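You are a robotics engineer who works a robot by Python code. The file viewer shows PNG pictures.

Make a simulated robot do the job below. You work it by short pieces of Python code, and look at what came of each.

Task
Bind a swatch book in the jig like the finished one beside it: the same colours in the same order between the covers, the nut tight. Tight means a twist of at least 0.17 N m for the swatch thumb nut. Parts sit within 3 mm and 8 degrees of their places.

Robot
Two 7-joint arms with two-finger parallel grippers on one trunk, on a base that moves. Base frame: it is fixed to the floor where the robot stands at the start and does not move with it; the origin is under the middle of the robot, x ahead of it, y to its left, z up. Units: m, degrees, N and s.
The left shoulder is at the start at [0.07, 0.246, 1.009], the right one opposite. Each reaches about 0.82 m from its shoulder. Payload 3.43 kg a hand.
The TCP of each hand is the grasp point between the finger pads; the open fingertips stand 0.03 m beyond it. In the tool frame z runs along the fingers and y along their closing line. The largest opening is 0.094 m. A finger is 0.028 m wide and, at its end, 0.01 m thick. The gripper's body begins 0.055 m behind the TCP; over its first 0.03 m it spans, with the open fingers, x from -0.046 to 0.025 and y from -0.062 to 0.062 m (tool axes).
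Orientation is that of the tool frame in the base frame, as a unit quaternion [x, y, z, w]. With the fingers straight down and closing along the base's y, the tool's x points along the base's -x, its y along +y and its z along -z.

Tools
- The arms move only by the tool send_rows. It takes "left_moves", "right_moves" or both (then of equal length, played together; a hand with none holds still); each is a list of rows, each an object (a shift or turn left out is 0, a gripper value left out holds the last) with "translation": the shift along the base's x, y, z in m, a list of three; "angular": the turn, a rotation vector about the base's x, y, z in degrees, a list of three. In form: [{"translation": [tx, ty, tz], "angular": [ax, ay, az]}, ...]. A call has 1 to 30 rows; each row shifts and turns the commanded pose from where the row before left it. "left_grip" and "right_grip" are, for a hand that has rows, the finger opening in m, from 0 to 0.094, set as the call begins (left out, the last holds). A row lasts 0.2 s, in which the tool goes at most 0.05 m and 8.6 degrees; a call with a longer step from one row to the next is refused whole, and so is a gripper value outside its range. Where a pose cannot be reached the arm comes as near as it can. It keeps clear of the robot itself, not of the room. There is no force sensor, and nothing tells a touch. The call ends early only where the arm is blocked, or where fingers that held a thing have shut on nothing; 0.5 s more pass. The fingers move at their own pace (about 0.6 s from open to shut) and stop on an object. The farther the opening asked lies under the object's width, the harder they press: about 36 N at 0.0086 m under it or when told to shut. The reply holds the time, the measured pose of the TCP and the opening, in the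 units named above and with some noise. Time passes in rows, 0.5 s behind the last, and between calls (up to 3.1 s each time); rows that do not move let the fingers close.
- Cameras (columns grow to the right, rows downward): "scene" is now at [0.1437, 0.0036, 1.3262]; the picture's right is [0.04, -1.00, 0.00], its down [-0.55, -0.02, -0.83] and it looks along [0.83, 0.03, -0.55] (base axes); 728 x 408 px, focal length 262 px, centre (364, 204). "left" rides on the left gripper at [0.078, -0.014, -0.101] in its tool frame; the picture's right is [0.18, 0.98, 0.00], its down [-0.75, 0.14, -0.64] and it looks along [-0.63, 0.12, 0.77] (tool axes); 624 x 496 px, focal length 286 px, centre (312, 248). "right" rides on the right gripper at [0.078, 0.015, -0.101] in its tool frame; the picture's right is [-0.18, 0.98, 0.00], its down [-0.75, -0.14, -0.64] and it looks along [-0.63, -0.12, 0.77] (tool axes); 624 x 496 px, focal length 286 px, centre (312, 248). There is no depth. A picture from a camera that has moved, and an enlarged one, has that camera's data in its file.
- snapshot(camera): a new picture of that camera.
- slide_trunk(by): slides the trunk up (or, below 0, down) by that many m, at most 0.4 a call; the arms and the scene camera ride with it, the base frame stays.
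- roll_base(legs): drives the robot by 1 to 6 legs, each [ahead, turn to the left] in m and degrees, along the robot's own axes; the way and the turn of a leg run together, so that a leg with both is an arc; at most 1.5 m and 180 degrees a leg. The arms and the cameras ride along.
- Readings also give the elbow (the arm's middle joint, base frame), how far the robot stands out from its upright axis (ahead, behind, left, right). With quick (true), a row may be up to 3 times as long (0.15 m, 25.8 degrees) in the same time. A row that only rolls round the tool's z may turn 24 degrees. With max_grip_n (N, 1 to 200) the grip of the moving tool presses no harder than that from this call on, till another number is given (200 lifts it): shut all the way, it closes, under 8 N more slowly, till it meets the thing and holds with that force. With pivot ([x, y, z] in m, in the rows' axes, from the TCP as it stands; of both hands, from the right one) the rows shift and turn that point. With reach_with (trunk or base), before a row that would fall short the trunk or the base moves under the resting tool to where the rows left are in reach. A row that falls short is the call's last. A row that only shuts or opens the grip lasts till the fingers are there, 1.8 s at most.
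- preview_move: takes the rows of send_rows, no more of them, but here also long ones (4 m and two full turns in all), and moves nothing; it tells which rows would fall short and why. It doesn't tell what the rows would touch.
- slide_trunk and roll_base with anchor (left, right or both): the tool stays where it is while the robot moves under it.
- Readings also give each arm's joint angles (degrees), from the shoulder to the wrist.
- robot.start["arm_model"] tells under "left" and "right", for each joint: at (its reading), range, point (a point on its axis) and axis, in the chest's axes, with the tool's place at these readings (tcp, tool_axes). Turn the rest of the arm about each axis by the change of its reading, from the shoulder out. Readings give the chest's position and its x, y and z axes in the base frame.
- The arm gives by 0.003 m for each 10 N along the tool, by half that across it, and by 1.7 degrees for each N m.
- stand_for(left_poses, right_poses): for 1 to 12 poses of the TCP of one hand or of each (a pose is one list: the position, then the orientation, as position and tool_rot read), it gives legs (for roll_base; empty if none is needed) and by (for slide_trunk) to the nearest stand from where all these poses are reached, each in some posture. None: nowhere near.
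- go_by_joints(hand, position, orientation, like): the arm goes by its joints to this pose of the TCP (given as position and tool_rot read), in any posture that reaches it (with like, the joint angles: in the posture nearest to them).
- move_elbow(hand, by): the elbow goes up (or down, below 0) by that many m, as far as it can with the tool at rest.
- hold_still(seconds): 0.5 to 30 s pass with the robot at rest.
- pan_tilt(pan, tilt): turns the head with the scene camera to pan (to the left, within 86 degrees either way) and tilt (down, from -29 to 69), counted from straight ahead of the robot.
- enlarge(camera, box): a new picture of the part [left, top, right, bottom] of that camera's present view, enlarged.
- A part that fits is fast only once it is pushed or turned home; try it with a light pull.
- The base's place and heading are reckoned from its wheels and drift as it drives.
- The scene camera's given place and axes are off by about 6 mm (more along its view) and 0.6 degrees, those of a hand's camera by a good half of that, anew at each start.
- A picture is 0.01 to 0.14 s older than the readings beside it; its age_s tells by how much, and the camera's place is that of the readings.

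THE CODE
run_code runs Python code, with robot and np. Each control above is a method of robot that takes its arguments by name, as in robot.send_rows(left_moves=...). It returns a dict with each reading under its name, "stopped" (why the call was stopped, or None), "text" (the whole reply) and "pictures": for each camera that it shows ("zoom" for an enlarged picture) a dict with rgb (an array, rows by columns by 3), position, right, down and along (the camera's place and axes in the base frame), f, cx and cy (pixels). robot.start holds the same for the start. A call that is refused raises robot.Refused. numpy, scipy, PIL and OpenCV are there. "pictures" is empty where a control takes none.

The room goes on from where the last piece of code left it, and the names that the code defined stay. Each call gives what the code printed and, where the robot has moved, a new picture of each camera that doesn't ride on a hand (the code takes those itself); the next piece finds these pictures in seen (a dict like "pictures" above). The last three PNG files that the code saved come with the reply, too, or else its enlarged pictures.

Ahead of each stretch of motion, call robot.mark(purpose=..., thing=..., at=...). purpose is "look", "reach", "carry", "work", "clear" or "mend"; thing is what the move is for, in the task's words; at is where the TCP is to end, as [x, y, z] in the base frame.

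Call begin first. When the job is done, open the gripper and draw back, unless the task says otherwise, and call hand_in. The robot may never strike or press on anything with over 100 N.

Request:
begin()

```text
The code runs in /workdir/runs/start0.
time_s: 0.0
left_position: [0.5164, 0.1909, 1.0524]
left_tool_rot: [0.0, 1.0, 0.0, 0.0]
left_gripper_width: 0.0942
left_joint angles: [158.9, 12.3, 22.2, 83.2, 10.8, -97.6, 49.9]
left_elbow: [0.1994, 0.2972, 1.266]
right_position: [0.3792, -0.1877, 1.0704]
right_tool_rot: [-0.001, 1.0, 0.0, 0.001]
right_gripper_width: 0.0943
right_joint angles: [169.6, 39.6, 42.6, 111.1, -0.5, -109.3, 80.8]
right_elbow: [0.1346, -0.4148, 1.2364]
trunk travel left (down, up): [-0.589, 0.251]
robot x, y, heading: [0.0, -0.0017, -0.0]
stands out: [0.577, 0.272, 0.366, 0.494]
chest position: [-0.0002, -0.0003, 1.0085]
chest axes: [[1.0, 0.0, -0.0001], [0.0, 1.0, 0.0], [0.0001, 0.0, 1.0]]
head pan, tilt: [2.3, 33.7]
at 0 s; pictures: scene
```

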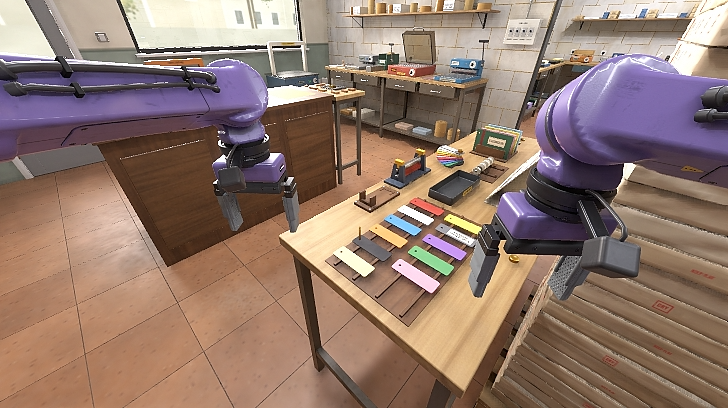

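```python
print(robot.start.keys())
print(robot.start['arm_model'])
from PIL import Image
def save(p,name):
    Image.fromarray(p['rgb'].astype(np.uint8)).save(name)
r=robot.enlarge(camera='scene',box=[310,130,550,330]); print(r['text'])
z=r['pictures']['zoom']; print({k:v for k,v in z.items() if k!='rgb'}, z['rgb'].shape)
save(z,'z1.png')
r=robot.snapshot(camera='right'); save(r['pictures']['right'],'r.png')
r=robot.snapshot(camera='left'); save(r['pictures']['left'],'l.png')
```

```text
dict_keys(['stopped', 'text', 'time_s', 'left_position', 'left_tool_rot', 'left_gripper_width', 'left_joint angles', 'left_elbow', 'right_position', 'right_tool_rot', 'right_gripper_width', 'right_joint angles', 'right_elbow', 'trunk travel left (down, up)', 'robot x, y, heading', 'stands out', 'chest position', 'chest axes', 'head pan, tilt', 'pictures', 'arm_model'])
{'left': {'at': [158.87, 12.32, 22.16, 83.24, 10.84, -97.64, 49.9], 'range': [[-66.0, 170.0], [-23.0, 147.0], [-147.0, 147.0], [2.0, 144.0], [-164.0, 164.0], [-164.0, 164.0], [-172.0, 172.0]], 'point': [[0.0699, 0.1771, 0.0001], [0.0699, 0.2463, 0.0001], [0.1005, 0.2649, 0.0792], [0.1983, 0.2972, 0.2563], [0.3049, 0.2683, 0.268], [0.516, 0.1908, 0.234], [0.516, 0.1908, 0.179]], 'axis': [[0.0, -1.0, 0.0], [-0.9328, 0.0, 0.3603], [-0.352, -0.2135, -0.9113], [0.2806, 0.9048, -0.3203], [-0.9282, 0.3408, 0.1496], [-0.663, -0.5575, 0.4996], [-0.0009, 0.0, 1.0]], 'slides': [False, False, False, False, False, False, False], 'tcp': [0.5162, 0.1908, 0.044], 'tool_axes': [[-1.0, 0.0004, -0.0009], [0.0004, 1.0, 0.0], [0.0009, 0.0, -1.0]]}, 'right': {'at': [169.6, 39.61, 42.6, 111.1, -0.52, -109.29, 80.8], 'range': [[-66.0, 170.0], [-23.0, 147.0], [-147.0, 147.0], [2.0, 144.0], [-164.0, 164.0], [-164.0, 164.0], [-172.0, 172.0]], 'point':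 [[0.0699, -0.177, 0.0001], [0.0699, -0.2463, 0.0001], [0.082, -0.3016, 0.0659], [0.1339, -0.4154, 0.2281], [0.221, -0.3508, 0.2521], [0.3798, -0.188, 0.252], [0.3799, -0.1879, 0.197]], 'axis': [[0.0, -1.0, 0.0], [0.9836, 0.0, -0.1804], [0.139, -0.6376, 0.7578], [-0.5811, 0.5671, 0.5837], [0.6981, 0.716, -0.0007], [0.8556, -0.1362, -0.4994], [0.0011, 0.0013, -1.0]], 'slides': [False, False, False, False, False, False, False], 'tcp': [0.38, -0.1877, 0.062], 'tool_axes': [[-1.0, -0.0019, -0.0011], [-0.0019, 1.0, 0.0013], [0.0011, 0.0013, -1.0]]}}
2.04 times; it has an f, cx and cy of its own
{'position': array([0.1437, 0.0036, 1.3262]), 'right': array([ 0.0396, -0.9992,  0.    ]), 'down': array([-0.5541, -0.0219, -0.8321]), 'along': array([ 0.8315,  0.033 , -0.5546]), 'f': 533.6, 'cx': 229.4, 'cy': 151.0, 'age_s': 0.097} (408, 728, 3)
at 0 s; pictures: z1.png, r.png, l.png
```

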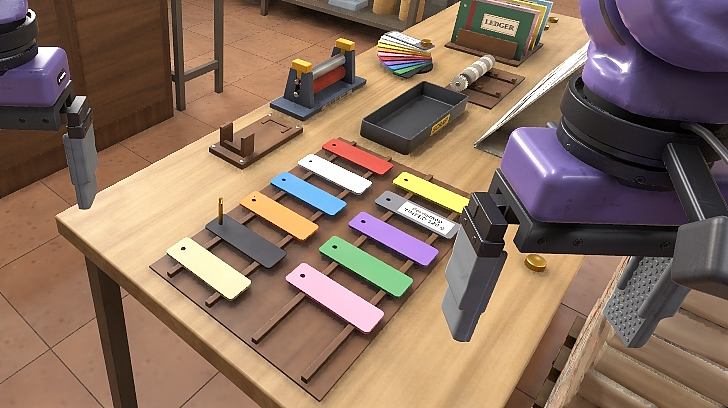

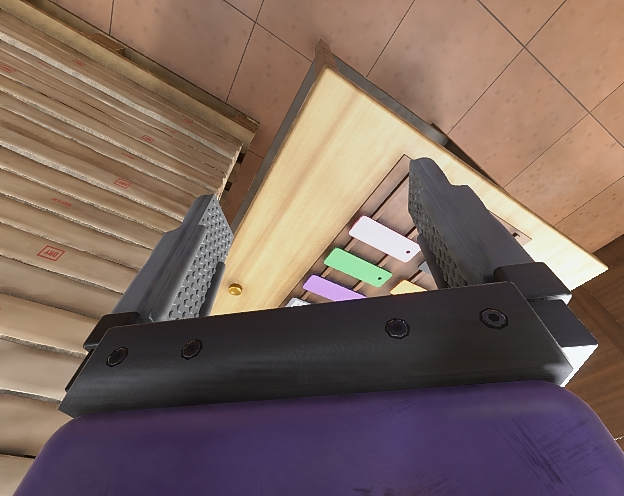

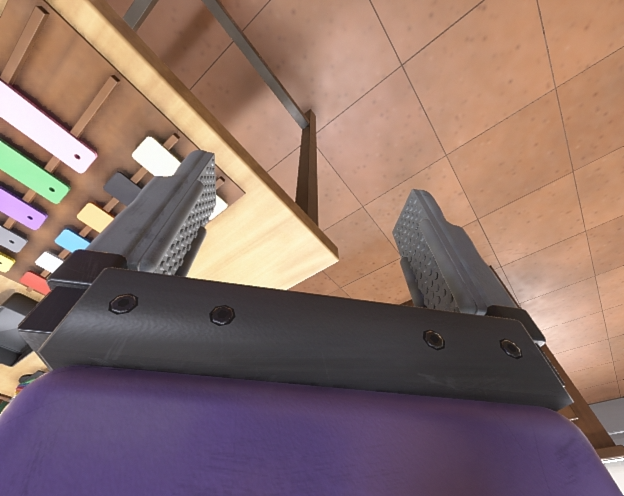

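```python
def zoom(cam,box,name):
    r=robot.enlarge(camera=cam,box=box); z=r['pictures']['zoom']; save(z,name); print(r['text']); return z
zb=zoom('scene',[420,138,484,174],'a.png')
zj=zoom('scene',[344,180,408,216],'b.png')
zr=zoom('scene',[320,215,420,285],'c.png')
```

```text
11.33 times; it has an f, cx and cy of its own
11.33 times; it has an f, cx and cy of its own
5.83 times; it has an f, cx and cy of its own
at 0 s; pictures: a.png, b.png, c.png
```

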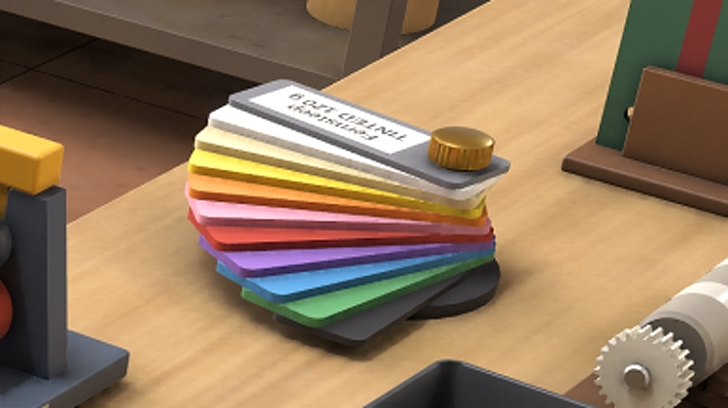

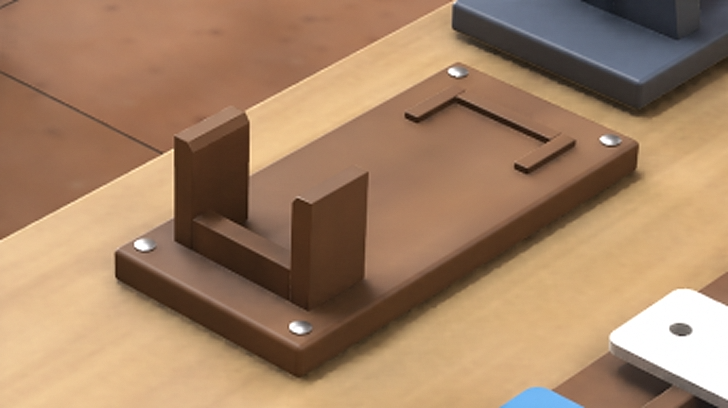

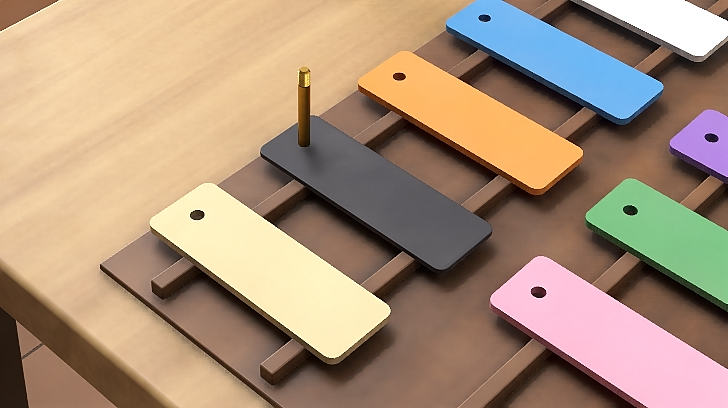

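```python
import cv2, json
def ray(p,u,v):
    d=np.array(p['along'])+np.array(p['right'])*(u-p['cx'])/p['f']+np.array(p['down'])*(v-p['cy'])/p['f']
    return np.array(p['position'],float), d/np.linalg.norm(d)
def onz(p,u,v,z):
    o,d=ray(p,u,v); return o+d*(z-o[2])/d[2]
def proj(p,X):
    X=np.asarray(X,float)-p['position']; z=X@p['along']
    return np.stack([p['cx']+p['f']*(X@p['right'])/z, p['cy']+p['f']*(X@p['down'])/z],-1)
def tri(obs):
    A=np.zeros((3,3));b=np.zeros(3)
    for p,u,v in obs:
        o,d=ray(p,u,v);M=np.eye(3)-np.outer(d,d);A+=M;b+=M@o
    X=np.linalg.solve(A,b)
    return X,[np.round(proj(p,X)-[u,v],1) for p,u,v in obs]
np.set_printoptions(precision=4,suppress=True)
S0=robot.snapshot(camera='scene')['pictures']['scene']
L0=robot.snapshot(camera='left')['pictures']['left']
R0=robot.snapshot(camera='right')['pictures']['right']
zs=zoom('scene',[380,190,530,300],'a.png')
zl=zoom('left',[0,60,260,300],'b.png')
zR=zoom('right',[210,170,450,330],'c.png')
for p in (L0,R0,zl,zR): print({k:v for k,v in p.items() if k!='rgb'},p['rgb'].shape)
```

```text
3.71 times; it has an f, cx and cy of its own
2.07 times; it has an f, cx and cy of its own
2.60 times; it has an f, cx and cy of its own
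{'position': array([0.4392, 0.1776, 1.1537]), 'right': array([-0.183 ,  0.9831, -0.001 ]), 'down': array([0.7536, 0.141 , 0.642 ]), 'along': array([ 0.6313,  0.1168, -0.7667]), 'f': 285.7, 'cx': 312.0, 'cy': 248.0, 'age_s': 0.12} (496, 624, 3)
{'position': array([ 0.3035, -0.1732,  1.1708]), 'right': array([0.1825, 0.9832, 0.0011]), 'down': array([ 0.7541, -0.1407,  0.6415]), 'along': array([ 0.6308, -0.1164, -0.7671]), 'f': 285.7, 'cx': 312.0, 'cy': 248.0, 'age_s': 0.112} (496, 624, 3)
{'position': array([0.4392, 0.1776, 1.1537]), 'right': array([-0.183 ,  0.9831, -0.001 ]), 'down': array([0.7536, 0.141 , 0.642 ]), 'along': array([ 0.6313,  0.1168, -0.7667]), 'f': 590.5, 'cx': 644.8, 'cy': 388.5, 'age_s': 0.12} (496, 624, 3)
{'position': array([ 0.3035, -0.1732,  1.1708]), 'right': array([0.1825, 0.9832, 0.0011]), 'down': array([ 0.7541, -0.1407,  0.6415]), 'along': array([ 0.6308, -0.1164, -0.7671]), 'f': 742.8, 'cx': 265.2, 'cy': 242.8, 'age_s': 0.112} (496, 624, 3)
at 0 s; pictures: a.png, b.png, c.png
```

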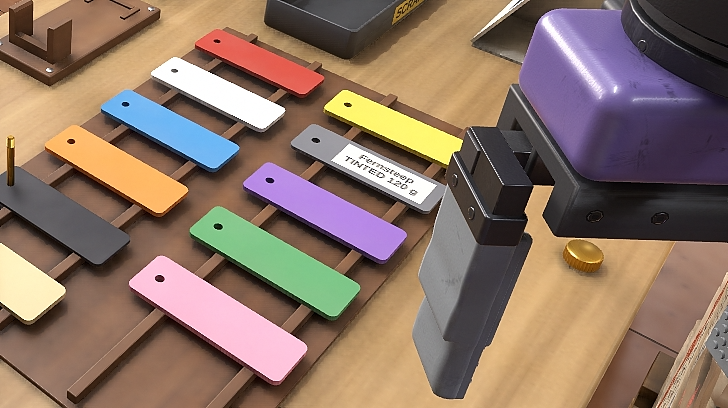

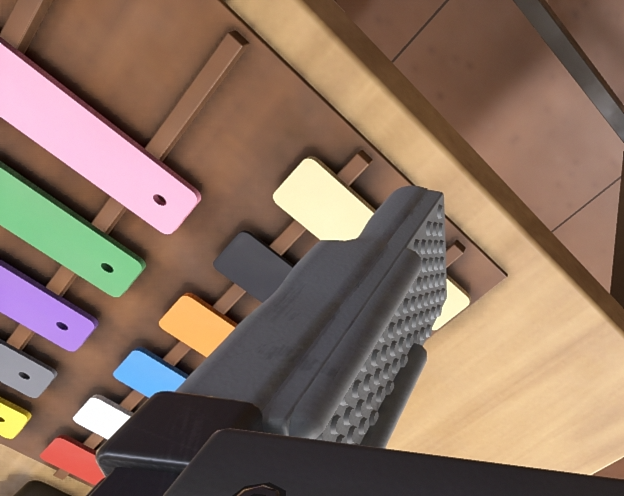

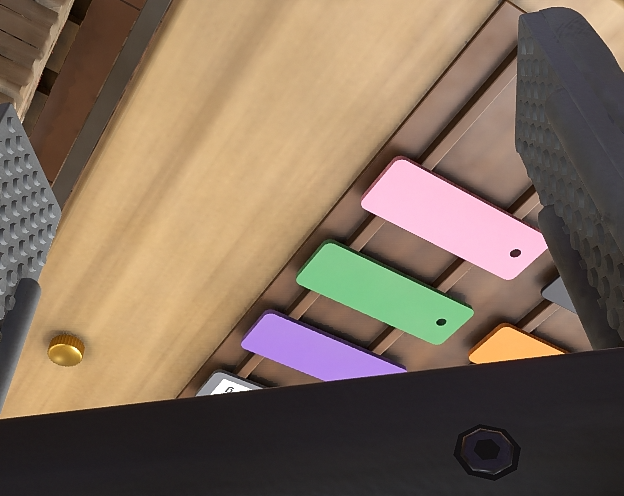

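```python
print(tri([(zs,160,279),(zl,159.5,200),(zR,515.5,253.5)]))
print(tri([(zs,219,226.5),(zl,107.5,268),(zR,441,322)]))
print(tri([(zs,270.5,180),(zl,62,326.5)]))
print(tri([(zl,159.5,200),(zR,515.5,253.5)]))
print(tri([(zl,107.5,268),(zR,441,322)]))
print('nut',tri([(zs,583,251),(zR,65,354)]))
print('corner',tri([(S0,279,235),(L0,339,261),(R0,607,269)]))
print('corner',tri([(S0,463,392),(R0,326,66)]))
def topdown(p,z,x0,x1,y0,y1,res=0.001):
    xs=np.arange(x1,x0,-res); ys=np.arange(y1,y0,-res)
    X,Y=np.meshgrid(xs,ys,indexing='ij')
    uv=proj(p,np.stack([X,Y,np.full_like(X,z)],-1)).astype(np.float32)
    return cv2.remap(p['rgb'].astype(np.uint8),uv[...,0],uv[...,1],cv2.INTER_CUBIC)
```

```text
(array([ 0.6249, -0.0735,  0.8206]), [array([ 4. , -4.2]), array([2.8, 0.4]), array([ 2.2, -4.8])])
(array([ 0.6785, -0.1209,  0.8204]), [array([ 3.4, -3.4]), array([2.1, 0.2]), array([ 2. , -3.8])])
(array([ 0.7272, -0.1645,  0.8238]), [array([ 0.5, -2.2]), array([ 1.5, -2.3])])
(array([ 0.6256, -0.075 ,  0.8219]), [array([-1. ,  2.1]), array([ 0.2, -2.2])])
(array([ 0.6793, -0.1224,  0.8213]), [array([-0.9,  1.7]), array([ 0.1, -1.8])])
nut (array([ 0.6943, -0.4004,  0.7899]), [array([-0.1, -3. ]), array([-0.2, -3. ])])
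corner (array([0.7505, 0.2844, 0.801 ]), [array([ 1.6, -0.2]), array([1.8, 0.8]), array([ 1.1, -1.2])])
corner (array([ 0.3558, -0.1664,  0.7821]), [array([-0.3, -0.3]), array([-0.4, -0.4])])
at 0 s; pictures: none, as the robot has not moved
```

```python
zz=robot.enlarge(camera='scene',box=[270,110,560,400])['pictures']['zoom']
im=topdown(zz,0.805,0.3,1.6,-0.9,0.4,0.0013)
im=np.ascontiguousarray(im)
for x in np.arange(0.3,1.61,0.1):
    v=int((1.6-x)/0.0013); cv2.line(im,(0,v),(1000,v),(255,255,255),1); cv2.putText(im,'%.1f'%x,(2,v-2),0,0.45,(0,0,0),1)
for y in np.arange(-0.9,0.41,0.1):
    u=int((0.4-y)/0.0013); cv2.line(im,(u,0),(u,1000),(255,255,255),1); cv2.putText(im,'%.1f'%y,(u+2,12),0,0.45,(255,0,0),1)
Image.fromarray(im).save('a.png')
```

```text
at 0 s; pictures: a.png
```

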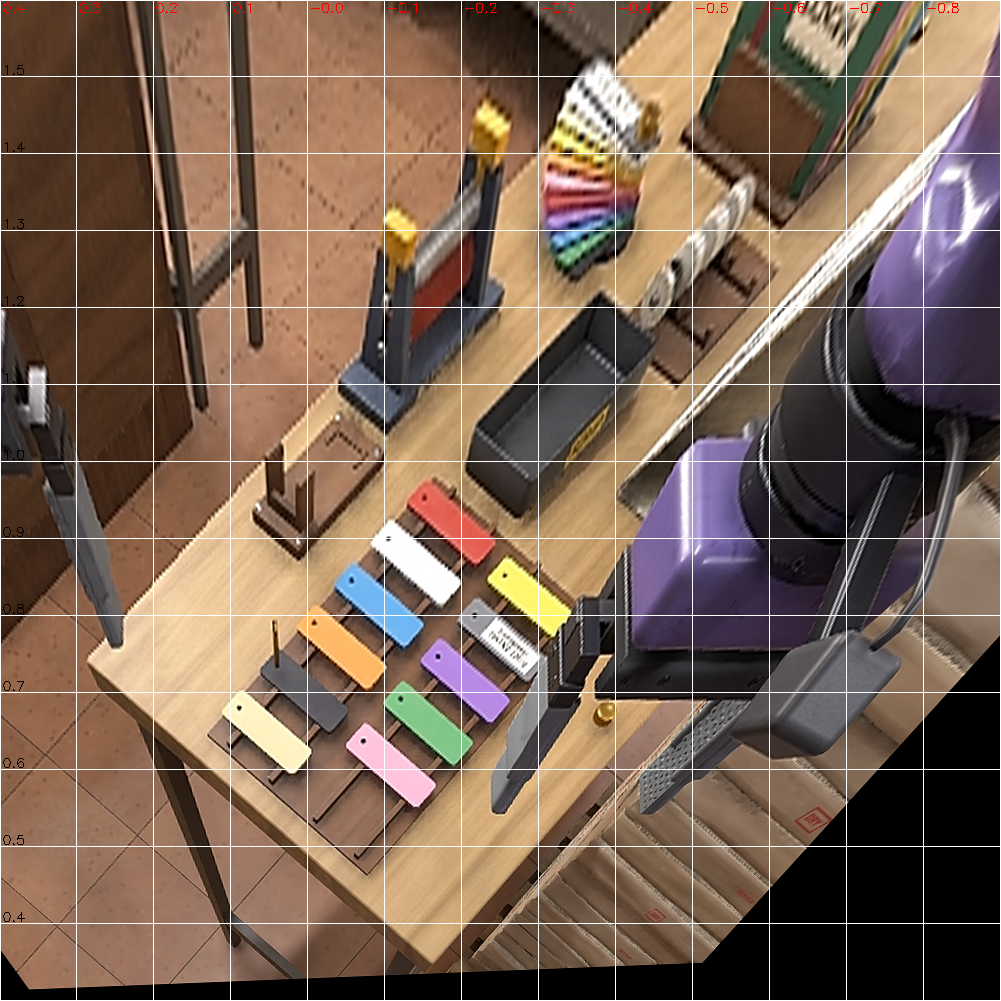

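```python
from scipy.spatial.transform import Rotation as Rot
print('counter',onz(S0,167,266,0),onz(S0,338,187,0))
print('leg',onz(S0,320,371,0),onz(L0,311,113,0))
print('brace',tri([(S0,321,351),(L0,303,125)]))
print('leg2',onz(R0,320,42,0))
print('pallet',onz(R0,258,122,0.14),onz(R0,258,122,0.0))
for uv in [(490,385),(550,280),(625,180),(675,55),(700,10)]:
    o,d=ray(S0,*uv); print(uv,np.degrees(np.arctan2(d[1],d[0])), d[2]/np.hypot(d[0],d[1]))
for uv in [(243,147),(232,175),(222,195)]:
    o,d=ray(R0,*uv); print(uv,np.degrees(np.arctan2(d[1],d[0])), d[2]/np.hypot(d[0],d[1]))
def Rdown(psi):
    c,s=np.cos(np.radians(psi)),np.sin(np.radians(psi))
    return np.array([[c,s,0],[s,-c,0],[0,0,-1.]])
def quat(psi): return Rot.from_matrix(Rdown(psi)).as_quat().tolist()
P=[[0.635,0.05,0.85]+quat(229),[0.9,-0.185,0.85]+quat(229),[0.595,-0.11,0.85]+quat(229),[0.80,-0.29,0.85]+quat(229),[0.69,-0.395,0.83]+quat(139),[0.97,-0.02,0.85]+quat(139),[1.01,-0.05,0.92]+quat(139)]
print(robot.stand_for(right_poses=P)['text'])
zp=zoom('scene',[346,220,372,246],'a.png')
zp2=zoom('right',[180,20,400,220],'b.png')
zp3=zoom('scene',[440,230,728,408],'c.png')
```

```text
counter [1.3262 1.38   0.    ] [2.4318 0.3579 0.    ]
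leg [0.7191 0.2321 0.    ] [0.7366 0.228  0.    ]
brace (array([0.7287, 0.2069, 0.172 ]), [array([ 1.4, -1.1]), array([ 2. , -1.2])])
leg2 [ 0.3913 -0.1612  0.    ]
pallet [ 0.5624 -0.4089  0.14  ] [ 0.5975 -0.441   0.    ]
(490, 385) -44.767568618526646 -1.7176970729305268
(550, 280) -44.383494507115074 -0.8145727517314263
(625, 180) -46.21812749497329 -0.3589712934209017
(675, 55) -43.73088451310908 -0.04880675540828277
(700, 10) -43.65950659194626 0.034949552143614206
(243, 147) -43.52980578100999 -2.2514557000352537
(232, 175) -42.59040000020059 -1.7716282141081092
(222, 195) -42.705465803398134 -1.5029592696171798
legs: [[0.0, 36.9], [0.375, 0.0], [0.0, -21.9]]
by: 0.2
15.69 times; it has an f, cx and cy of its own
2.48 times; it has an f, cx and cy of its own
2.29 times; it has an f, cx and cy of its own
at 0 s; pictures: scene, a.png, b.png, c.png
```

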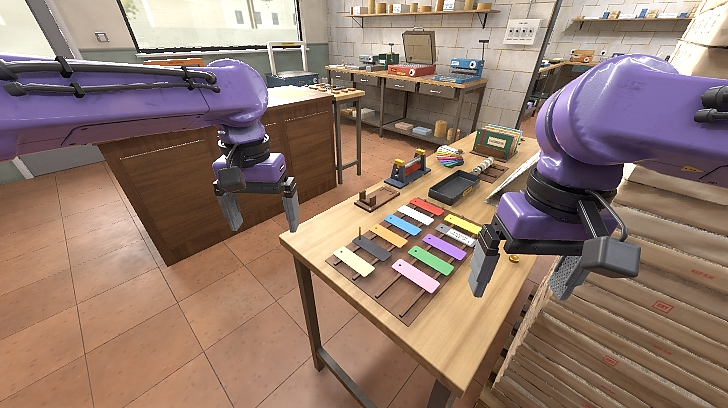

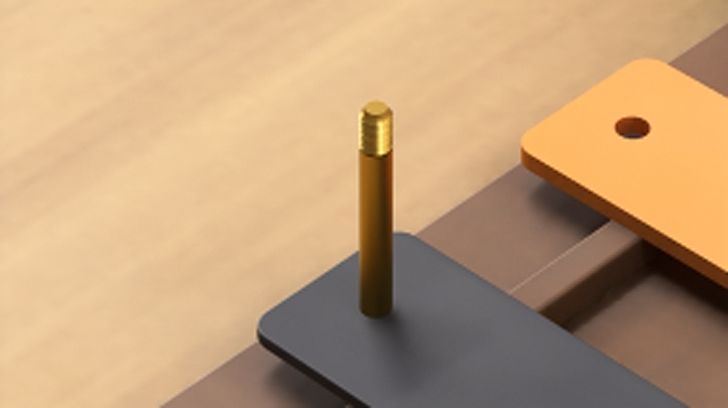

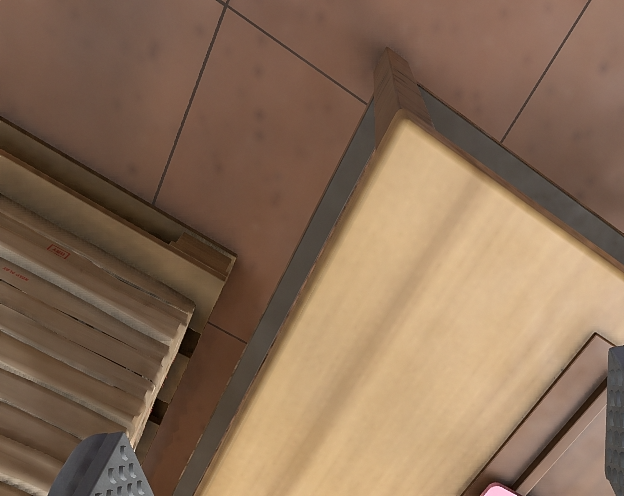

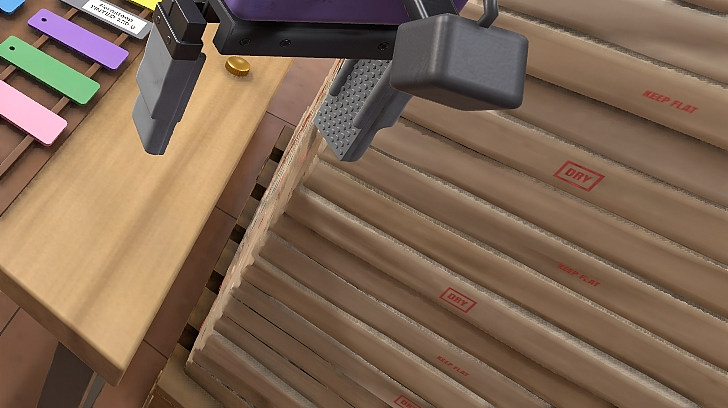

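```python
AM=robot.start['arm_model']
def fk(hand,q):
    m=AM[hand]; R=np.eye(3); t=np.zeros(3); pts=[]
    for i in range(7):
        a=np.array(m['axis'][i]); a=a/np.linalg.norm(a); p=np.array(m['point'][i])
        pts.append(R@p+t)
        Ri=Rot.from_rotvec(a*np.radians(q[i]-m['at'][i])).as_matrix()
        t=R@(p-Ri@p)+t; R=R@Ri
    return R@np.array(m['tcp'])+t, R@np.array(m['tool_axes']).T, np.array(pts)
for q4 in (2,20,40,60,120,135,144):
    q=list(AM['left']['at']); q[3]=q4; p=fk('left',q)[2]; print(q4,np.linalg.norm(p[5]-p[1]))
O=np.array([0.745,0.285]); U=np.array([np.cos(np.radians(-41)),np.sin(np.radians(-41))]); V=np.array([-U[1],U[0]])
def W(u,v): return O+u*U+v*V
def emu(hand,ub,vb,hd,tr,wps):
    B=W(ub,vb); c,s=np.cos(np.radians(hd)),np.sin(np.radians(hd))
    p=np.array(robot.start[hand+'_position']); psi=180; rows=[]
    for (u,v,z,ps) in wps:
        d=W(u,v)-B; n=np.array([c*d[0]+s*d[1],-s*d[0]+c*d[1],z-tr]); a=ps-hd
        rows.append({'translation':(n-p).tolist(),'angular':[0,0,a-psi]}); p=n; psi=a
    r=robot.preview_move(**{hand+'_moves':rows}); return r
J=(0.38,-0.07,0.9,-41); Jl=(0.38,-0.07,0.84,-41)
r=emu('left',-0.3,-0.42,-82,0.2,[(0.147,-0.235,0.92,49),(0.147,-0.235,0.845,49),J,Jl,(0.434,-0.385,0.845,49),J,(0.075,-0.235,0.845,49),J,(0.41,-0.55,0.82,90),(0.427,-0.073,0.89,139)])
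print(r)
```

```text
2 0.6249609717958861
20 0.6248831649205493
40 0.6068572681870511
60 0.570500223513295
120 0.3654253822734896
135 0.29648953022291674
144 0.25284781746698587
{'stopped': None, 'text': 'left hand would fall short: row 1, 7 (row 1: joint 4 at its end (1 is at the shoulder); short by 0.105 m and 10.0 degrees; another posture of the arm reaches the last pose; with reach_with the robot looks for a place from which the rows are in reach)', 'left hand would fall short': 'row 1, 7 (row 1: joint 4 at its end (1 is at the shoulder); short by 0.105 m and 10.0 degrees; another posture of the arm reaches the last pose; with reach_with the robot looks for a place from which the rows are in reach)', 'pictures': {}}
at 0 s; pictures: scene
```

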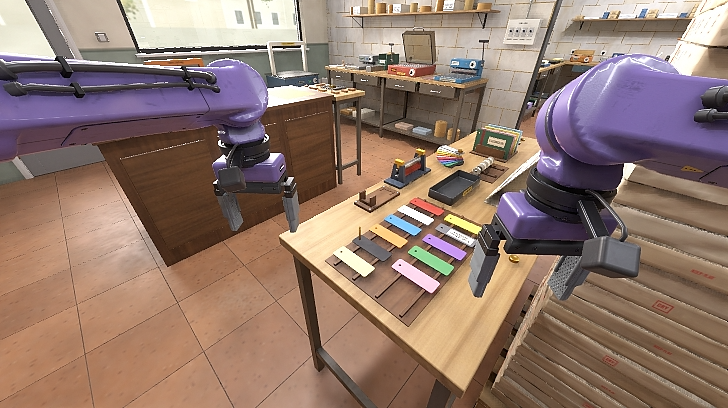

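```python
from scipy.optimize import least_squares
def ik(hand,p,R,q0,w=0.002):
    rg=np.array(AM[hand]['range']); mid=rg.mean(1); half=(rg[:,1]-rg[:,0])/2
    def f(q):
        pp,RR,_=fk(hand,q)
        return np.r_[(pp-p)*5,Rot.from_matrix(RR@R.T).as_rotvec(),w*np.radians(q-q0)]
    s=least_squares(f,np.clip(q0,rg[:,0]+1,rg[:,1]-1),bounds=(rg[:,0],rg[:,1]),max_nfev=60)
    return s.x,np.linalg.norm(s.fun[:6])
def sim(hand,ub,vb,hd,tr,wps):
    B=W(ub,vb); c,s=np.cos(np.radians(hd)),np.sin(np.radians(hd))
    q=np.array(AM[hand]['at']); p=np.array(AM[hand]['tcp']); psi=180
    for (u,v,z,ps) in wps:
        d=W(u,v)-B; n=np.array([c*d[0]+s*d[1],-s*d[0]+c*d[1],z-tr-1.0085]); a=ps-hd
        for t in np.linspace(0,1,6)[1:]:
            q,e=ik(hand,p+(n-p)*t,Rdown(psi+(a-psi)*t),q)
        p=n;psi=a
        el=fk(hand,q)[2][3]; ew=B+np.array([c*el[0]-s*el[1],s*el[0]+c*el[1]])-O
        print((u,v,z,ps),np.round(q),round(e,3),'elbow uvz',np.round([ew@U,ew@V,el[2]+tr+1.0085],2))
J=(0.38,-0.07,0.905,-41)
wps=[(0.25,-0.2,0.95,49),(0.147,-0.235,0.88,49),(0.147,-0.235,0.845,49),J,Jl,(0.434,-0.385,0.845,49),J,(0.153,-0.385,0.875,49),(0.153,-0.385,0.845,49),J,(0.075,-0.235,0.87,49),(0.075,-0.235,0.845,49),J,(0.41,-0.55,0.82,120),(0.427,-0.073,0.89,250),(0.427,-0.073,0.89,100)]
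sim('left',-0.30,-0.45,-100,0.24,wps)
for ub,vb,hd in [(-0.30,-0.45,-100),(-0.30,-0.47,-100),(-0.30,-0.49,-95)]:
    print(ub,vb,hd,W(ub,vb))
    print(emu('left',ub,vb,hd,0.24,wps[:13])['text'])
    print(emu('left',ub,vb,hd,0.24,wps[:1]+wps[12:])['text'])
```

```text
(0.25, -0.2, 0.95, 49) [ 64. 147.  73. 119. -67. -62. -48.] 0.0 elbow uvz [-0.   -0.11  1.34]
(0.147, -0.235, 0.88, 49) [ 62. 147.  55. 133. -98. -44. -32.] 0.0 elbow uvz [-0.01 -0.11  1.34]
(0.147, -0.235, 0.845, 49) [  67.  142.   48.  128. -105.  -42.  -28.] 0.0 elbow uvz [ 0.01 -0.11  1.31]
(0.38, -0.07, 0.905, -41) [  94.  128.   62.   66.  -60.  -79. -162.] 0.0 elbow uvz [ 0.07 -0.12  1.22]
(0.38, -0.07, 0.84, -41) [ 106.  125.   48.   57.  -62.  -72. -168.] 0.0 elbow uvz [ 0.09 -0.14  1.19]
(0.434, -0.385, 0.845, 49) [ 91.  93.  51.  75. -62. -62. -36.] 0.0 elbow uvz [ 0.2  -0.24  1.23]
(0.38, -0.07, 0.905, -41) [ 100.  130.   64.   66.  -65.  -84. -160.] 0.0 elbow uvz [ 0.07 -0.12  1.21]
(0.153, -0.385, 0.875, 49) [  90.  133.   47.  139. -104.  -75.    5.] 0.0 elbow uvz [ 0.05 -0.11  1.23]
(0.153, -0.385, 0.845, 49) [  93.  130.   40.  135. -109.  -71.    5.] 0.0 elbow uvz [ 0.06 -0.12  1.22]
(0.38, -0.07, 0.905, -41) [ 106.  132.   65.   66.  -69.  -88. -158.] 0.0 elbow uvz [ 0.06 -0.12  1.19]
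(0.075, -0.235, 0.87, 49) [  55.  147.   45.  140. -123.  -32.  -18.] 0.0 elbow uvz [-0.01 -0.12  1.36]
(0.075, -0.235, 0.845, 49) [  61.  145.   40.  136. -126.  -34.  -15.] 0.0 elbow uvz [-0.   -0.11  1.34]
(0.38, -0.07, 0.905, -41) [  86.  126.   61.   66.  -53.  -73. -165.] 0.0 elbow uvz [ 0.08 -0.13  1.24]
(0.41, -0.55, 0.82, 120) [ 71.  71.  72.  70. -65. -64.  54.] 0.0 elbow uvz [ 0.23 -0.34  1.2 ]
(0.427, -0.073, 0.89, 250) [ 78. 108.  49.  47. -27. -67. 113.] 0.0 elbow uvz [ 0.15 -0.18  1.24]
(0.427, -0.073, 0.89, 100) [101. 115.  51.  47. -51. -77. -28.] 0.0 elbow uvz [ 0.13 -0.16  1.21]
-0.3 -0.45 -100 [0.2234 0.1422]
left hand would fall short: row 1 (row 1: joint 2 at its end (1 is at the shoulder); short by 0.135 m and 5.0 degrees; another posture of the arm reaches the last pose; with reach_with the robot looks for a place from which the rows are in reach)
left hand would fall short: row 1 (row 1: joint 2 at its end (1 is at the shoulder); short by 0.135 m and 5.0 degrees; another posture of the arm reaches the last pose; with reach_with the robot looks for a place from which the rows are in reach)
-0.3 -0.47 -100 [0.2102 0.1271]
left hand would fall short: row 1, 2, 3, 4 (row 1: joint 2 at its end (1 is at the shoulder); short by 0.176 m and 7.0 degrees; another posture of the arm reaches the last pose; with reach_with the robot looks for a place from which the rows are in reach)
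left hand would fall short: row 1, 2 (row 1: joint 2 at its end (1 is at the shoulder); short by 0.176 m and 7.0 degrees; another posture of the arm reaches the last pose; with reach_with the robot looks for a place from which the rows are in reach)
-0.3 -0.49 -95 [0.1971 0.112 ]
every row is in reach
every row is in reach
at 0 s; pictures: scene
```

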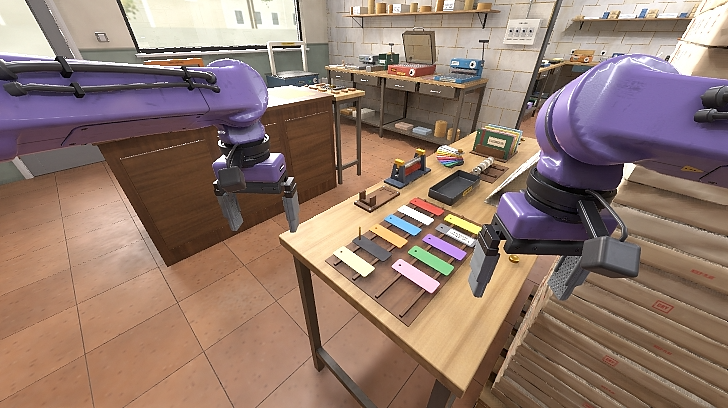

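```python
J=(0.385,-0.07,0.905,139); Jl=(0.385,-0.07,0.84,139)
wps=[(0.18,-0.25,0.93,229),(0.147,-0.235,0.89,229),(0.147,-0.235,0.845,229),J,Jl,(0.434,-0.385,0.845,229),J,(0.153,-0.385,0.885,229),(0.153,-0.385,0.845,229),J,(0.075,-0.235,0.88,229),(0.075,-0.235,0.845,229),J,(0.41,-0.55,0.82,139),(0.427,-0.073,0.89,330),(0.427,-0.073,0.89,200),(0.427,-0.073,0.89,70)]
sim('right',-0.30,-0.33,15,0.22,wps)
for ub,vb,hd,tr in [(-0.30,-0.33,15,0.22),(-0.30,-0.30,15,0.22),(-0.31,-0.28,15,0.22),(-0.32,-0.24,10,0.22),(-0.31,-0.30,15,0.18),(-0.33,-0.2,10,0.2)]:
    print(ub,vb,hd,tr,W(ub,vb))
    print(emu('right',ub,vb,hd,tr,wps[:13])['text'])
    print(emu('right',ub,vb,hd,tr,wps[:1]+wps[12:])['text'])
```

```text
(0.18, -0.25, 0.93, 229) [ 145.  108.   18.  133.  -79. -106.   35.] 0.0 elbow uvz [ 0.16 -0.58  1.15]
(0.147, -0.235, 0.89, 229) [ 160.  109.   -5.  133.  -89. -102.   39.] 0.0 elbow uvz [ 0.17 -0.57  1.13]
(0.147, -0.235, 0.845, 229) [162. 116. -12. 128. -98. -99.  35.] 0.0 elbow uvz [ 0.15 -0.57  1.1 ]
(0.385, -0.07, 0.905, 139) [170. 111.  -0. 106. -95. -71.  91.] 0.71 elbow uvz [ 0.17 -0.55  1.12]
(0.385, -0.07, 0.84, 139) [ 170.  127.   -0.  103. -110.  -72.   87.] 0.734 elbow uvz [ 0.14 -0.54  1.05]
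(0.434, -0.385, 0.845, 229) [161. 112.  10.  76. -81. -91. -24.] 0.0 elbow uvz [ 0.16 -0.57  1.12]
(0.385, -0.07, 0.905, 139) [170. 111.  -0. 106. -95. -71.  91.] 0.71 elbow uvz [ 0.17 -0.55  1.12]
(0.153, -0.385, 0.885, 229) [ 117.  147.   39.  142.  -97. -108.    6.] 0.0 elbow uvz [-0.02 -0.67  1.1 ]
(0.153, -0.385, 0.845, 229) [ 119.  147.   32.  137. -105. -101.    3.] 0.0 elbow uvz [-0.02 -0.67  1.09]
(0.385, -0.07, 0.905, 139) [170. 111.  -0. 106. -95. -71.  91.] 0.71 elbow uvz [ 0.17 -0.55  1.12]
(0.075, -0.235, 0.88, 229) [ 157.  133.   -8.  140.  -98. -125.   49.] 0.0 elbow uvz [ 0.09 -0.57  1.03]
(0.075, -0.235, 0.845, 229) [ 156.  136.  -11.  136. -106. -118.   43.] 0.0 elbow uvz [ 0.07 -0.57  1.02]
(0.385, -0.07, 0.905, 139) [170. 111.  -0. 106. -95. -71.  91.] 0.71 elbow uvz [ 0.17 -0.55  1.12]
(0.41, -0.55, 0.82, 139) [139. 128.  42.  74. -88. -93.  45.] 0.0 elbow uvz [ 0.09 -0.62  1.09]
(0.427, -0.073, 0.89, 330) [ 170.  111.   -0.  101.  -97.  -67. -105.] 0.778 elbow uvz [ 0.17 -0.55  1.12]
(0.427, -0.073, 0.89, 200) [170. 111.  -0. 101. -97. -67.  25.] 0.778 elbow uvz [ 0.17 -0.55  1.12]
(0.427, -0.073, 0.89, 70) [170. 111.  -0. 101. -97. -67. 155.] 0.777 elbow uvz [ 0.17 -0.55  1.12]
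-0.3 -0.33 15 0.22 [0.3021 0.2328]
every row is in reach
every row is in reach
-0.3 -0.3 15 0.22 [0.3218 0.2554]
every row is in reach
every row is in reach
-0.31 -0.28 15 0.22 [0.3273 0.2771]
right hand would fall short: row 11 (row 11: joint 4 at its end (1 is at the shoulder); short by 0.005 m and 1.0 degrees; another posture of the arm reaches the last pose; with reach_with the robot looks for a place from which the rows are in reach)
every row is in reach
-0.32 -0.24 10 0.22 [0.346  0.3138]
every row is in reach
every row is in reach
-0.31 -0.3 15 0.18 [0.3142 0.262 ]
right hand would fall short: row 8, 11 (row 8: joint 4 at its end (1 is at the shoulder); short by 0.009 m and 2.0 degrees; another posture of the arm reaches the last pose; with reach_with the robot looks for a place from which the rows are in reach)
every row is in reach
-0.33 -0.2 10 0.2 [0.3647 0.3506]
right hand would fall short: row 11 (row 11: joint 4 at its end (1 is at the shoulder); short by 0.028 m and 6.0 degrees; another posture of the arm reaches the last pose; with reach_with the robot looks for a place from which the rows are in reach)
every row is in reach
at 0 s; pictures: scene
```

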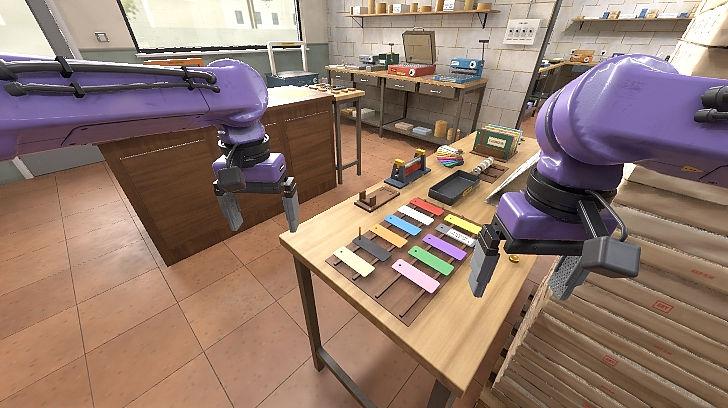

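```python
keep0={}
for k,b in dict(book=[392,122,512,190],jig=[316,164,436,232],r1=[320,215,440,283],r2=[380,190,500,258],r3=[380,235,500,303],nut=[455,225,575,293]).items():
    keep0[k]=robot.enlarge(camera='scene',box=b)['pictures']['zoom']
robot.mark(purpose='reach',thing='back cover with the post',at=[0.70,0.0,0.85])
r=robot.slide_trunk(by=0.22); print(r['text'])
r=robot.pan_tilt(pan=-45,tilt=55); print(r['text'])
```

```text
time_s: 3.4
left_position: [0.5162, 0.1901, 1.2716]
left_tool_rot: [0.0, 1.0, 0.0, 0.0]
left_gripper_width: 0.0942
left_joint angles: [158.8, 12.2, 22.1, 83.2, 10.9, -97.6, 49.8]
left_elbow: [0.1986, 0.2952, 1.4852]
right_position: [0.3809, -0.1886, 1.2899]
right_tool_rot: [-0.001, 1.0, 0.0, 0.0]
right_gripper_width: 0.0943
right_joint angles: [169.7, 39.6, 42.5, 111.2, -0.5, -109.2, 80.7]
right_elbow: [0.1338, -0.4146, 1.4589]
trunk travel left (down, up): [-0.809, 0.031]
robot x, y, heading: [0.0, -0.0017, -0.0]
stands out: [0.577, 0.272, 0.365, 0.494]
chest position: [0.0007, -0.0005, 1.2283]
chest axes: [[1.0, 0.0, -0.0002], [0.0, 1.0, 0.0001], [0.0002, -0.0001, 1.0]]
head pan, tilt: [2.3, 33.7]
time_s: 4.9
left_position: [0.516, 0.1901, 1.2719]
left_tool_rot: [0.0, 1.0, 0.0, 0.0]
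left_gripper_width: 0.0942
left_joint angles: [158.8, 12.2, 22.1, 83.1, 10.9, -97.7, 49.8]
left_elbow: [0.1986, 0.2952, 1.4852]
right_position: [0.3808, -0.1885, 1.2904]
right_tool_rot: [-0.001, 1.0, 0.0, 0.0]
right_gripper_width: 0.0943
right_joint angles: [169.7, 39.6, 42.5, 111.1, -0.5, -109.3, 80.7]
right_elbow: [0.134, -0.4149, 1.4579]
trunk travel left (down, up): [-0.809, 0.031]
robot x, y, heading: [0.0, -0.0017, -0.0]
stands out: [0.577, 0.272, 0.365, 0.494]
chest position: [0.0006, -0.0005, 1.2283]
chest axes: [[1.0, 0.0, -0.0001], [0.0, 1.0, 0.0], [0.0001, 0.0, 1.0]]
head pan, tilt: [-45.0, 55.0]
at 5 s; pictures: scene, 045_zoom.png, 046_zoom.png, 047_zoom.png
```

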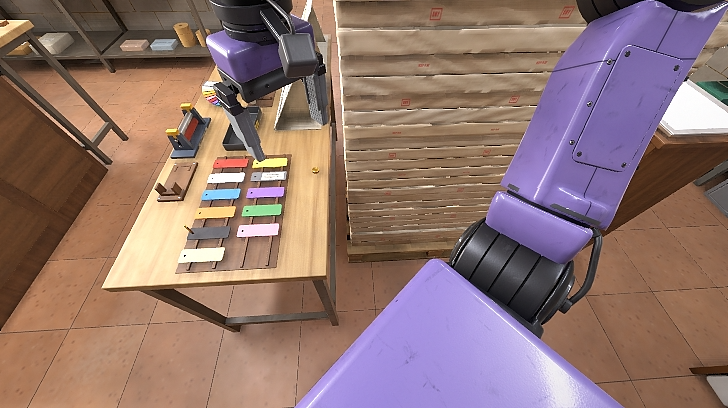

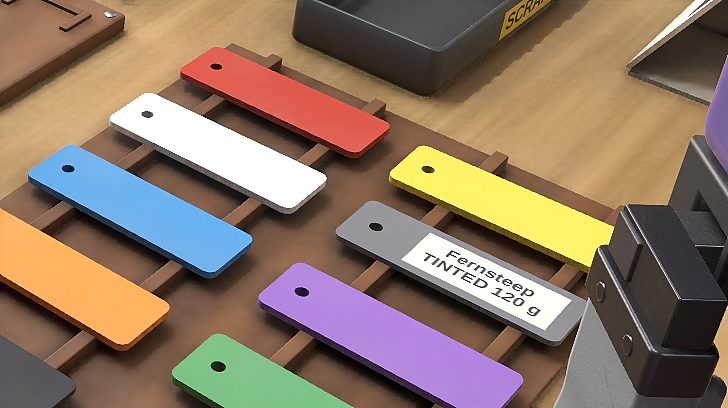

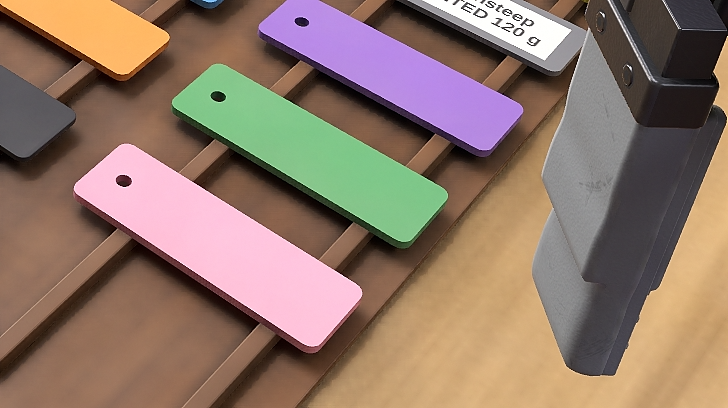

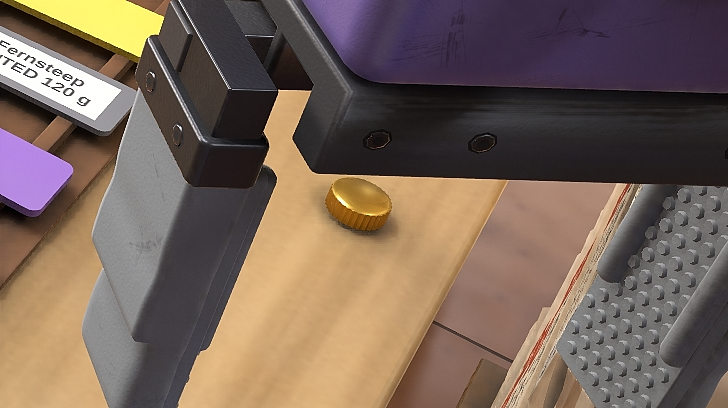

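```python
S1=seen['scene']; keep1={}
for k,b in dict(jig=[130,150,250,218],r1=[165,205,285,273],r2=[205,150,325,218]).items():
    keep1[k]=robot.enlarge(camera='scene',box=b)['pictures']['zoom']
R1=robot.snapshot(camera='right')['pictures']['right']
r=robot.roll_base(legs=[[0,45],[0.2,0],[0.2,-30]]); print(r['text'])
R2=robot.snapshot(camera='right')['pictures']['right']; save(R2,'a.png')
```

```text
time_s: 11.1
left_position: [0.7638, 0.5613, 1.2719]
left_tool_rot: [-0.134, 0.991, 0.0, 0.0]
left_gripper_width: 0.0942
left_joint angles: [159.0, 12.2, 22.0, 83.3, 11.0, -97.6, 49.8]
left_elbow: [0.4308, 0.5793, 1.4873]
right_position: [0.7336, 0.16, 1.2908]
right_tool_rot: [-0.135, 0.991, 0.001, 0.0]
right_gripper_width: 0.0943
right_joint angles: [169.8, 39.5, 42.3, 111.1, -0.4, -109.2, 80.6]
right_elbow: [0.5554, -0.1231, 1.4591]
trunk travel left (down, up): [-0.809, 0.031]
robot x, y, heading: [0.3151, 0.2433, 15.4]
stands out: [0.577, 0.272, 0.365, 0.494]
chest position: [0.3173, 0.2413, 1.2279]
chest axes: [[0.9646, 0.2637, -0.0006], [-0.2637, 0.9646, 0.0002], [0.0006, -0.0001, 1.0]]
head pan, tilt: [-45.0, 55.0]
at 11 s; pictures: scene, a.png
```

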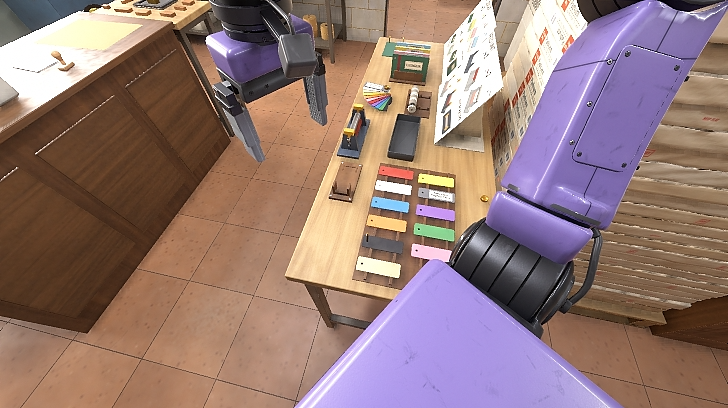

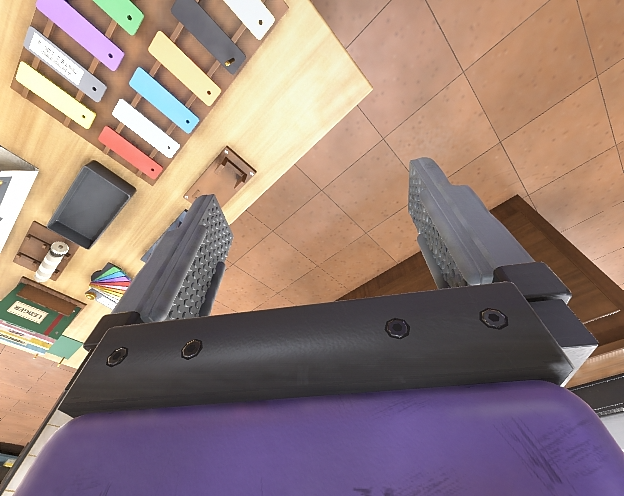

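```python
S2=seen['scene']; keep2={}
for k,b in dict(r1=[350,220,470,288],r2=[360,160,480,228],nut=[420,165,540,233]).items():
    keep2[k]=robot.enlarge(camera='scene',box=b)['pictures']['zoom']
keep2['book']=zoom('scene',[346,78,410,114],'a.png')
keep2['jig']=zoom('scene',[306,160,386,205],'b.png')
z=zoom('scene',[400,0,540,155],'c.png')
```

```text
11.33 times; it has an f, cx and cy of its own
9.07 times; it has an f, cx and cy of its own
2.63 times; it has an f, cx and cy of its own
at 11 s; pictures: a.png, b.png, c.png
```

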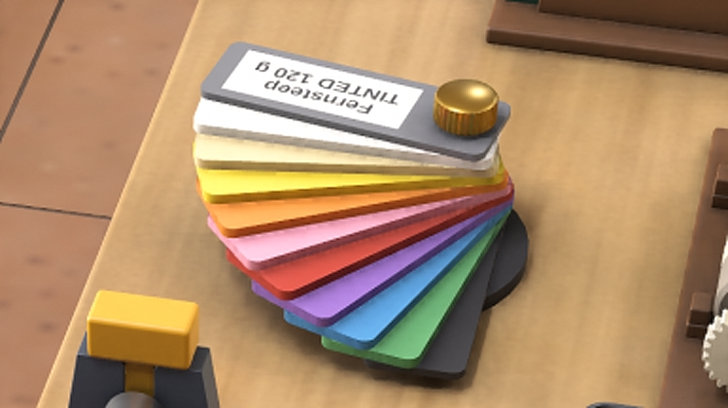

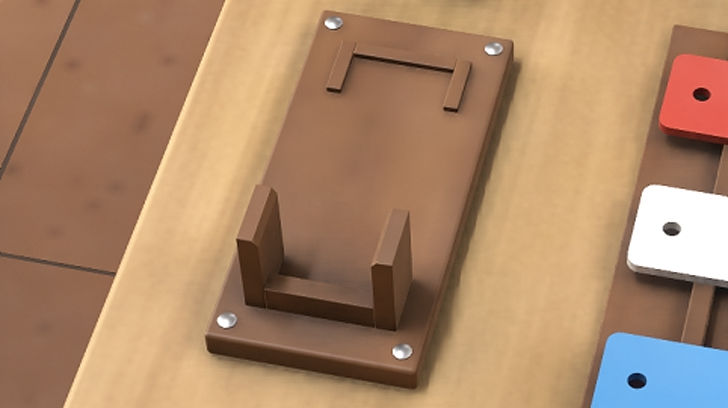

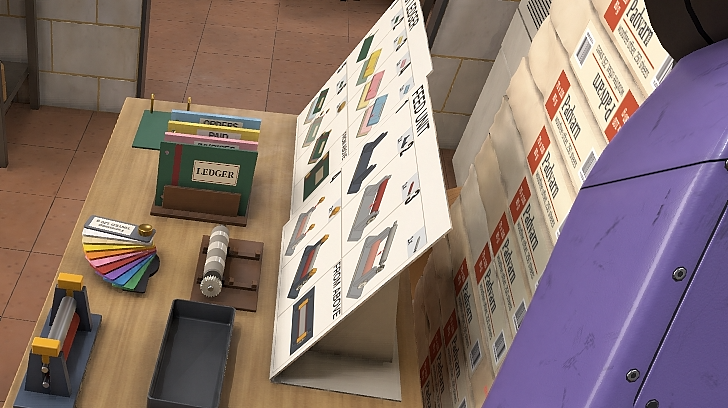

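```python
import time, os, glob
last=r
def tool(r,hand='right'):
    return np.array(r[hand+'_position']), Rot.from_quat(r[hand+'_tool_rot']).as_matrix()
for rr,pp in ((robot.start,R0),(last,R2)):
    p,R=tool(rr); print(R.T@(pp['position']-p), R.T@pp['right'],R.T@pp['down'],R.T@pp['along'])
t=time.time()
hz={}
hz['jig']=zoom('right',[170,135,274,218],'a.png')
hz['cov']=zoom('right',[140,0,290,119],'b.png')
print(time.time()-t)
save(keep2['r1'],'c.png')
print({k:v for k,v in hz['jig'].items() if k!='rgb'})
```

```text
[ 0.0755  0.0147 -0.1006] [-0.1845  0.9828 -0.0007] [-0.7551 -0.1422 -0.64  ] [-0.629  -0.1177  0.7684]
[ 0.0769  0.0154 -0.0995] [-0.1872  0.9823  0.0018] [-0.7539 -0.1425 -0.6413] [-0.6298 -0.1214  0.7672]
5.98 times; it has an f, cx and cy of its own
4.16 times; it has an f, cx and cy of its own
2.1055519580841064
{'position': array([0.6554, 0.1541, 1.3903]), 'right': array([-0.0824,  0.9966,  0.0002]), 'down': array([0.7647, 0.0631, 0.6412]), 'along': array([ 0.6391,  0.053 , -0.7673]), 'f': 1707.3, 'cx': 849.8, 'cy': 675.3, 'age_s': 0.103}
at 11 s; pictures: a.png, b.png, c.png
```

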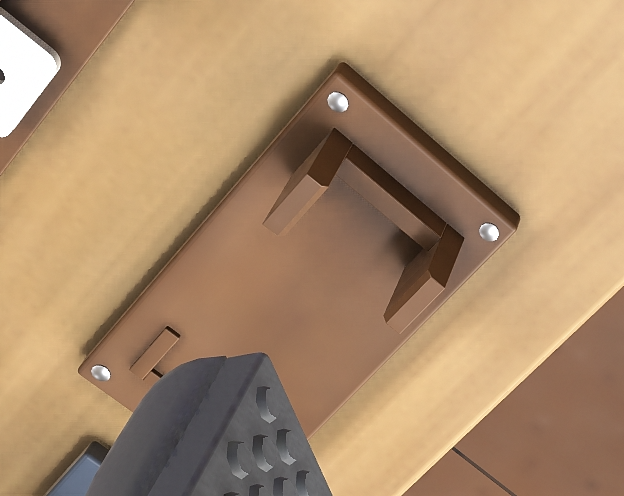

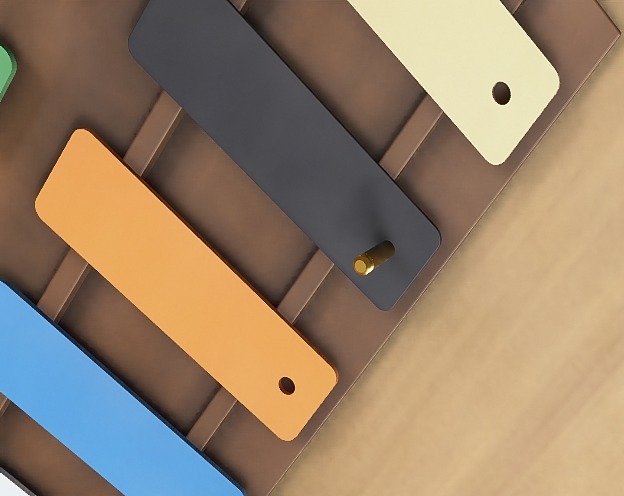

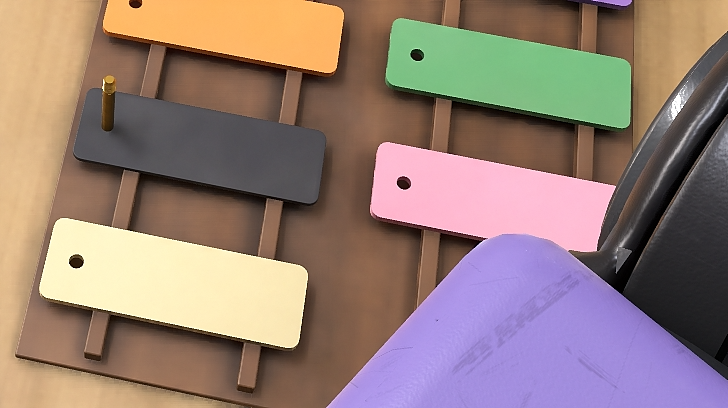

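```python
for i in range(3):
    s=robot.snapshot(camera='right'); p=s['pictures']['right']; print(p['position'],p['right'],p['along'],p['age_s'],[k for k in s if k not in('pictures',)],s['text'])
for i in range(4):
    r=robot.hold_still(seconds=0.5); p=robot.snapshot(camera='right')['pictures']['right']
    print(r['time_s'],r['right_position'],r['right_tool_rot'],r['right_joint angles'],r['chest position'],r['robot x, y, heading'],p['position'],p['right'],p['along'])
```

```text
[0.6554 0.1541 1.3903] [-0.0824  0.9966  0.0002] [ 0.6391  0.053  -0.7673] 0.103 ['stopped', 'text', 'taken'] taken
[0.6554 0.1541 1.3903] [-0.0824  0.9966  0.0002] [ 0.6391  0.053  -0.7673] 0.103 ['stopped', 'text', 'taken'] taken
[0.6554 0.1541 1.3903] [-0.0824  0.9966  0.0002] [ 0.6391  0.053  -0.7673] 0.103 ['stopped', 'text', 'taken'] taken
11.6 [0.7332, 0.16, 1.29] [-0.135, 0.991, 0.001, 0.0] [169.8, 39.5, 42.4, 111.1, -0.4, -109.2, 80.6] [0.3168, 0.2414, 1.2279] [0.3151, 0.2433, 15.4] [0.655  0.1542 1.3915] [-0.0837  0.9965  0.0016] [ 0.6416  0.0552 -0.7651]
12.1 [0.7331, 0.16, 1.29] [-0.135, 0.991, 0.001, 0.001] [169.8, 39.5, 42.4, 111.1, -0.4, -109.2, 80.6] [0.316, 0.2408, 1.228] [0.3151, 0.2433, 15.4] [0.6549 0.1542 1.3916] [-0.0837  0.9965  0.0016] [ 0.6416  0.0552 -0.765 ]
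12.7 [0.7332, 0.16, 1.29] [-0.135, 0.991, 0.001, 0.0] [169.8, 39.5, 42.3, 111.1, -0.4, -109.2, 80.6] [0.316, 0.2408, 1.228] [0.3151, 0.2433, 15.4] [0.6549 0.1541 1.3915] [-0.0837  0.9965  0.0016] [ 0.6416  0.0552 -0.765 ]
13.2 [0.7332, 0.16, 1.29] [-0.135, 0.991, 0.001, 0.0] [169.8, 39.5, 42.3, 111.1, -0.4, -109.2, 80.6] [0.316, 0.2408, 1.228] [0.3151, 0.2433, 15.4] [0.655  0.1541 1.3915] [-0.0837  0.9965  0.0016] [ 0.6416  0.0552 -0.7651]
at 13 s; pictures: scene
```

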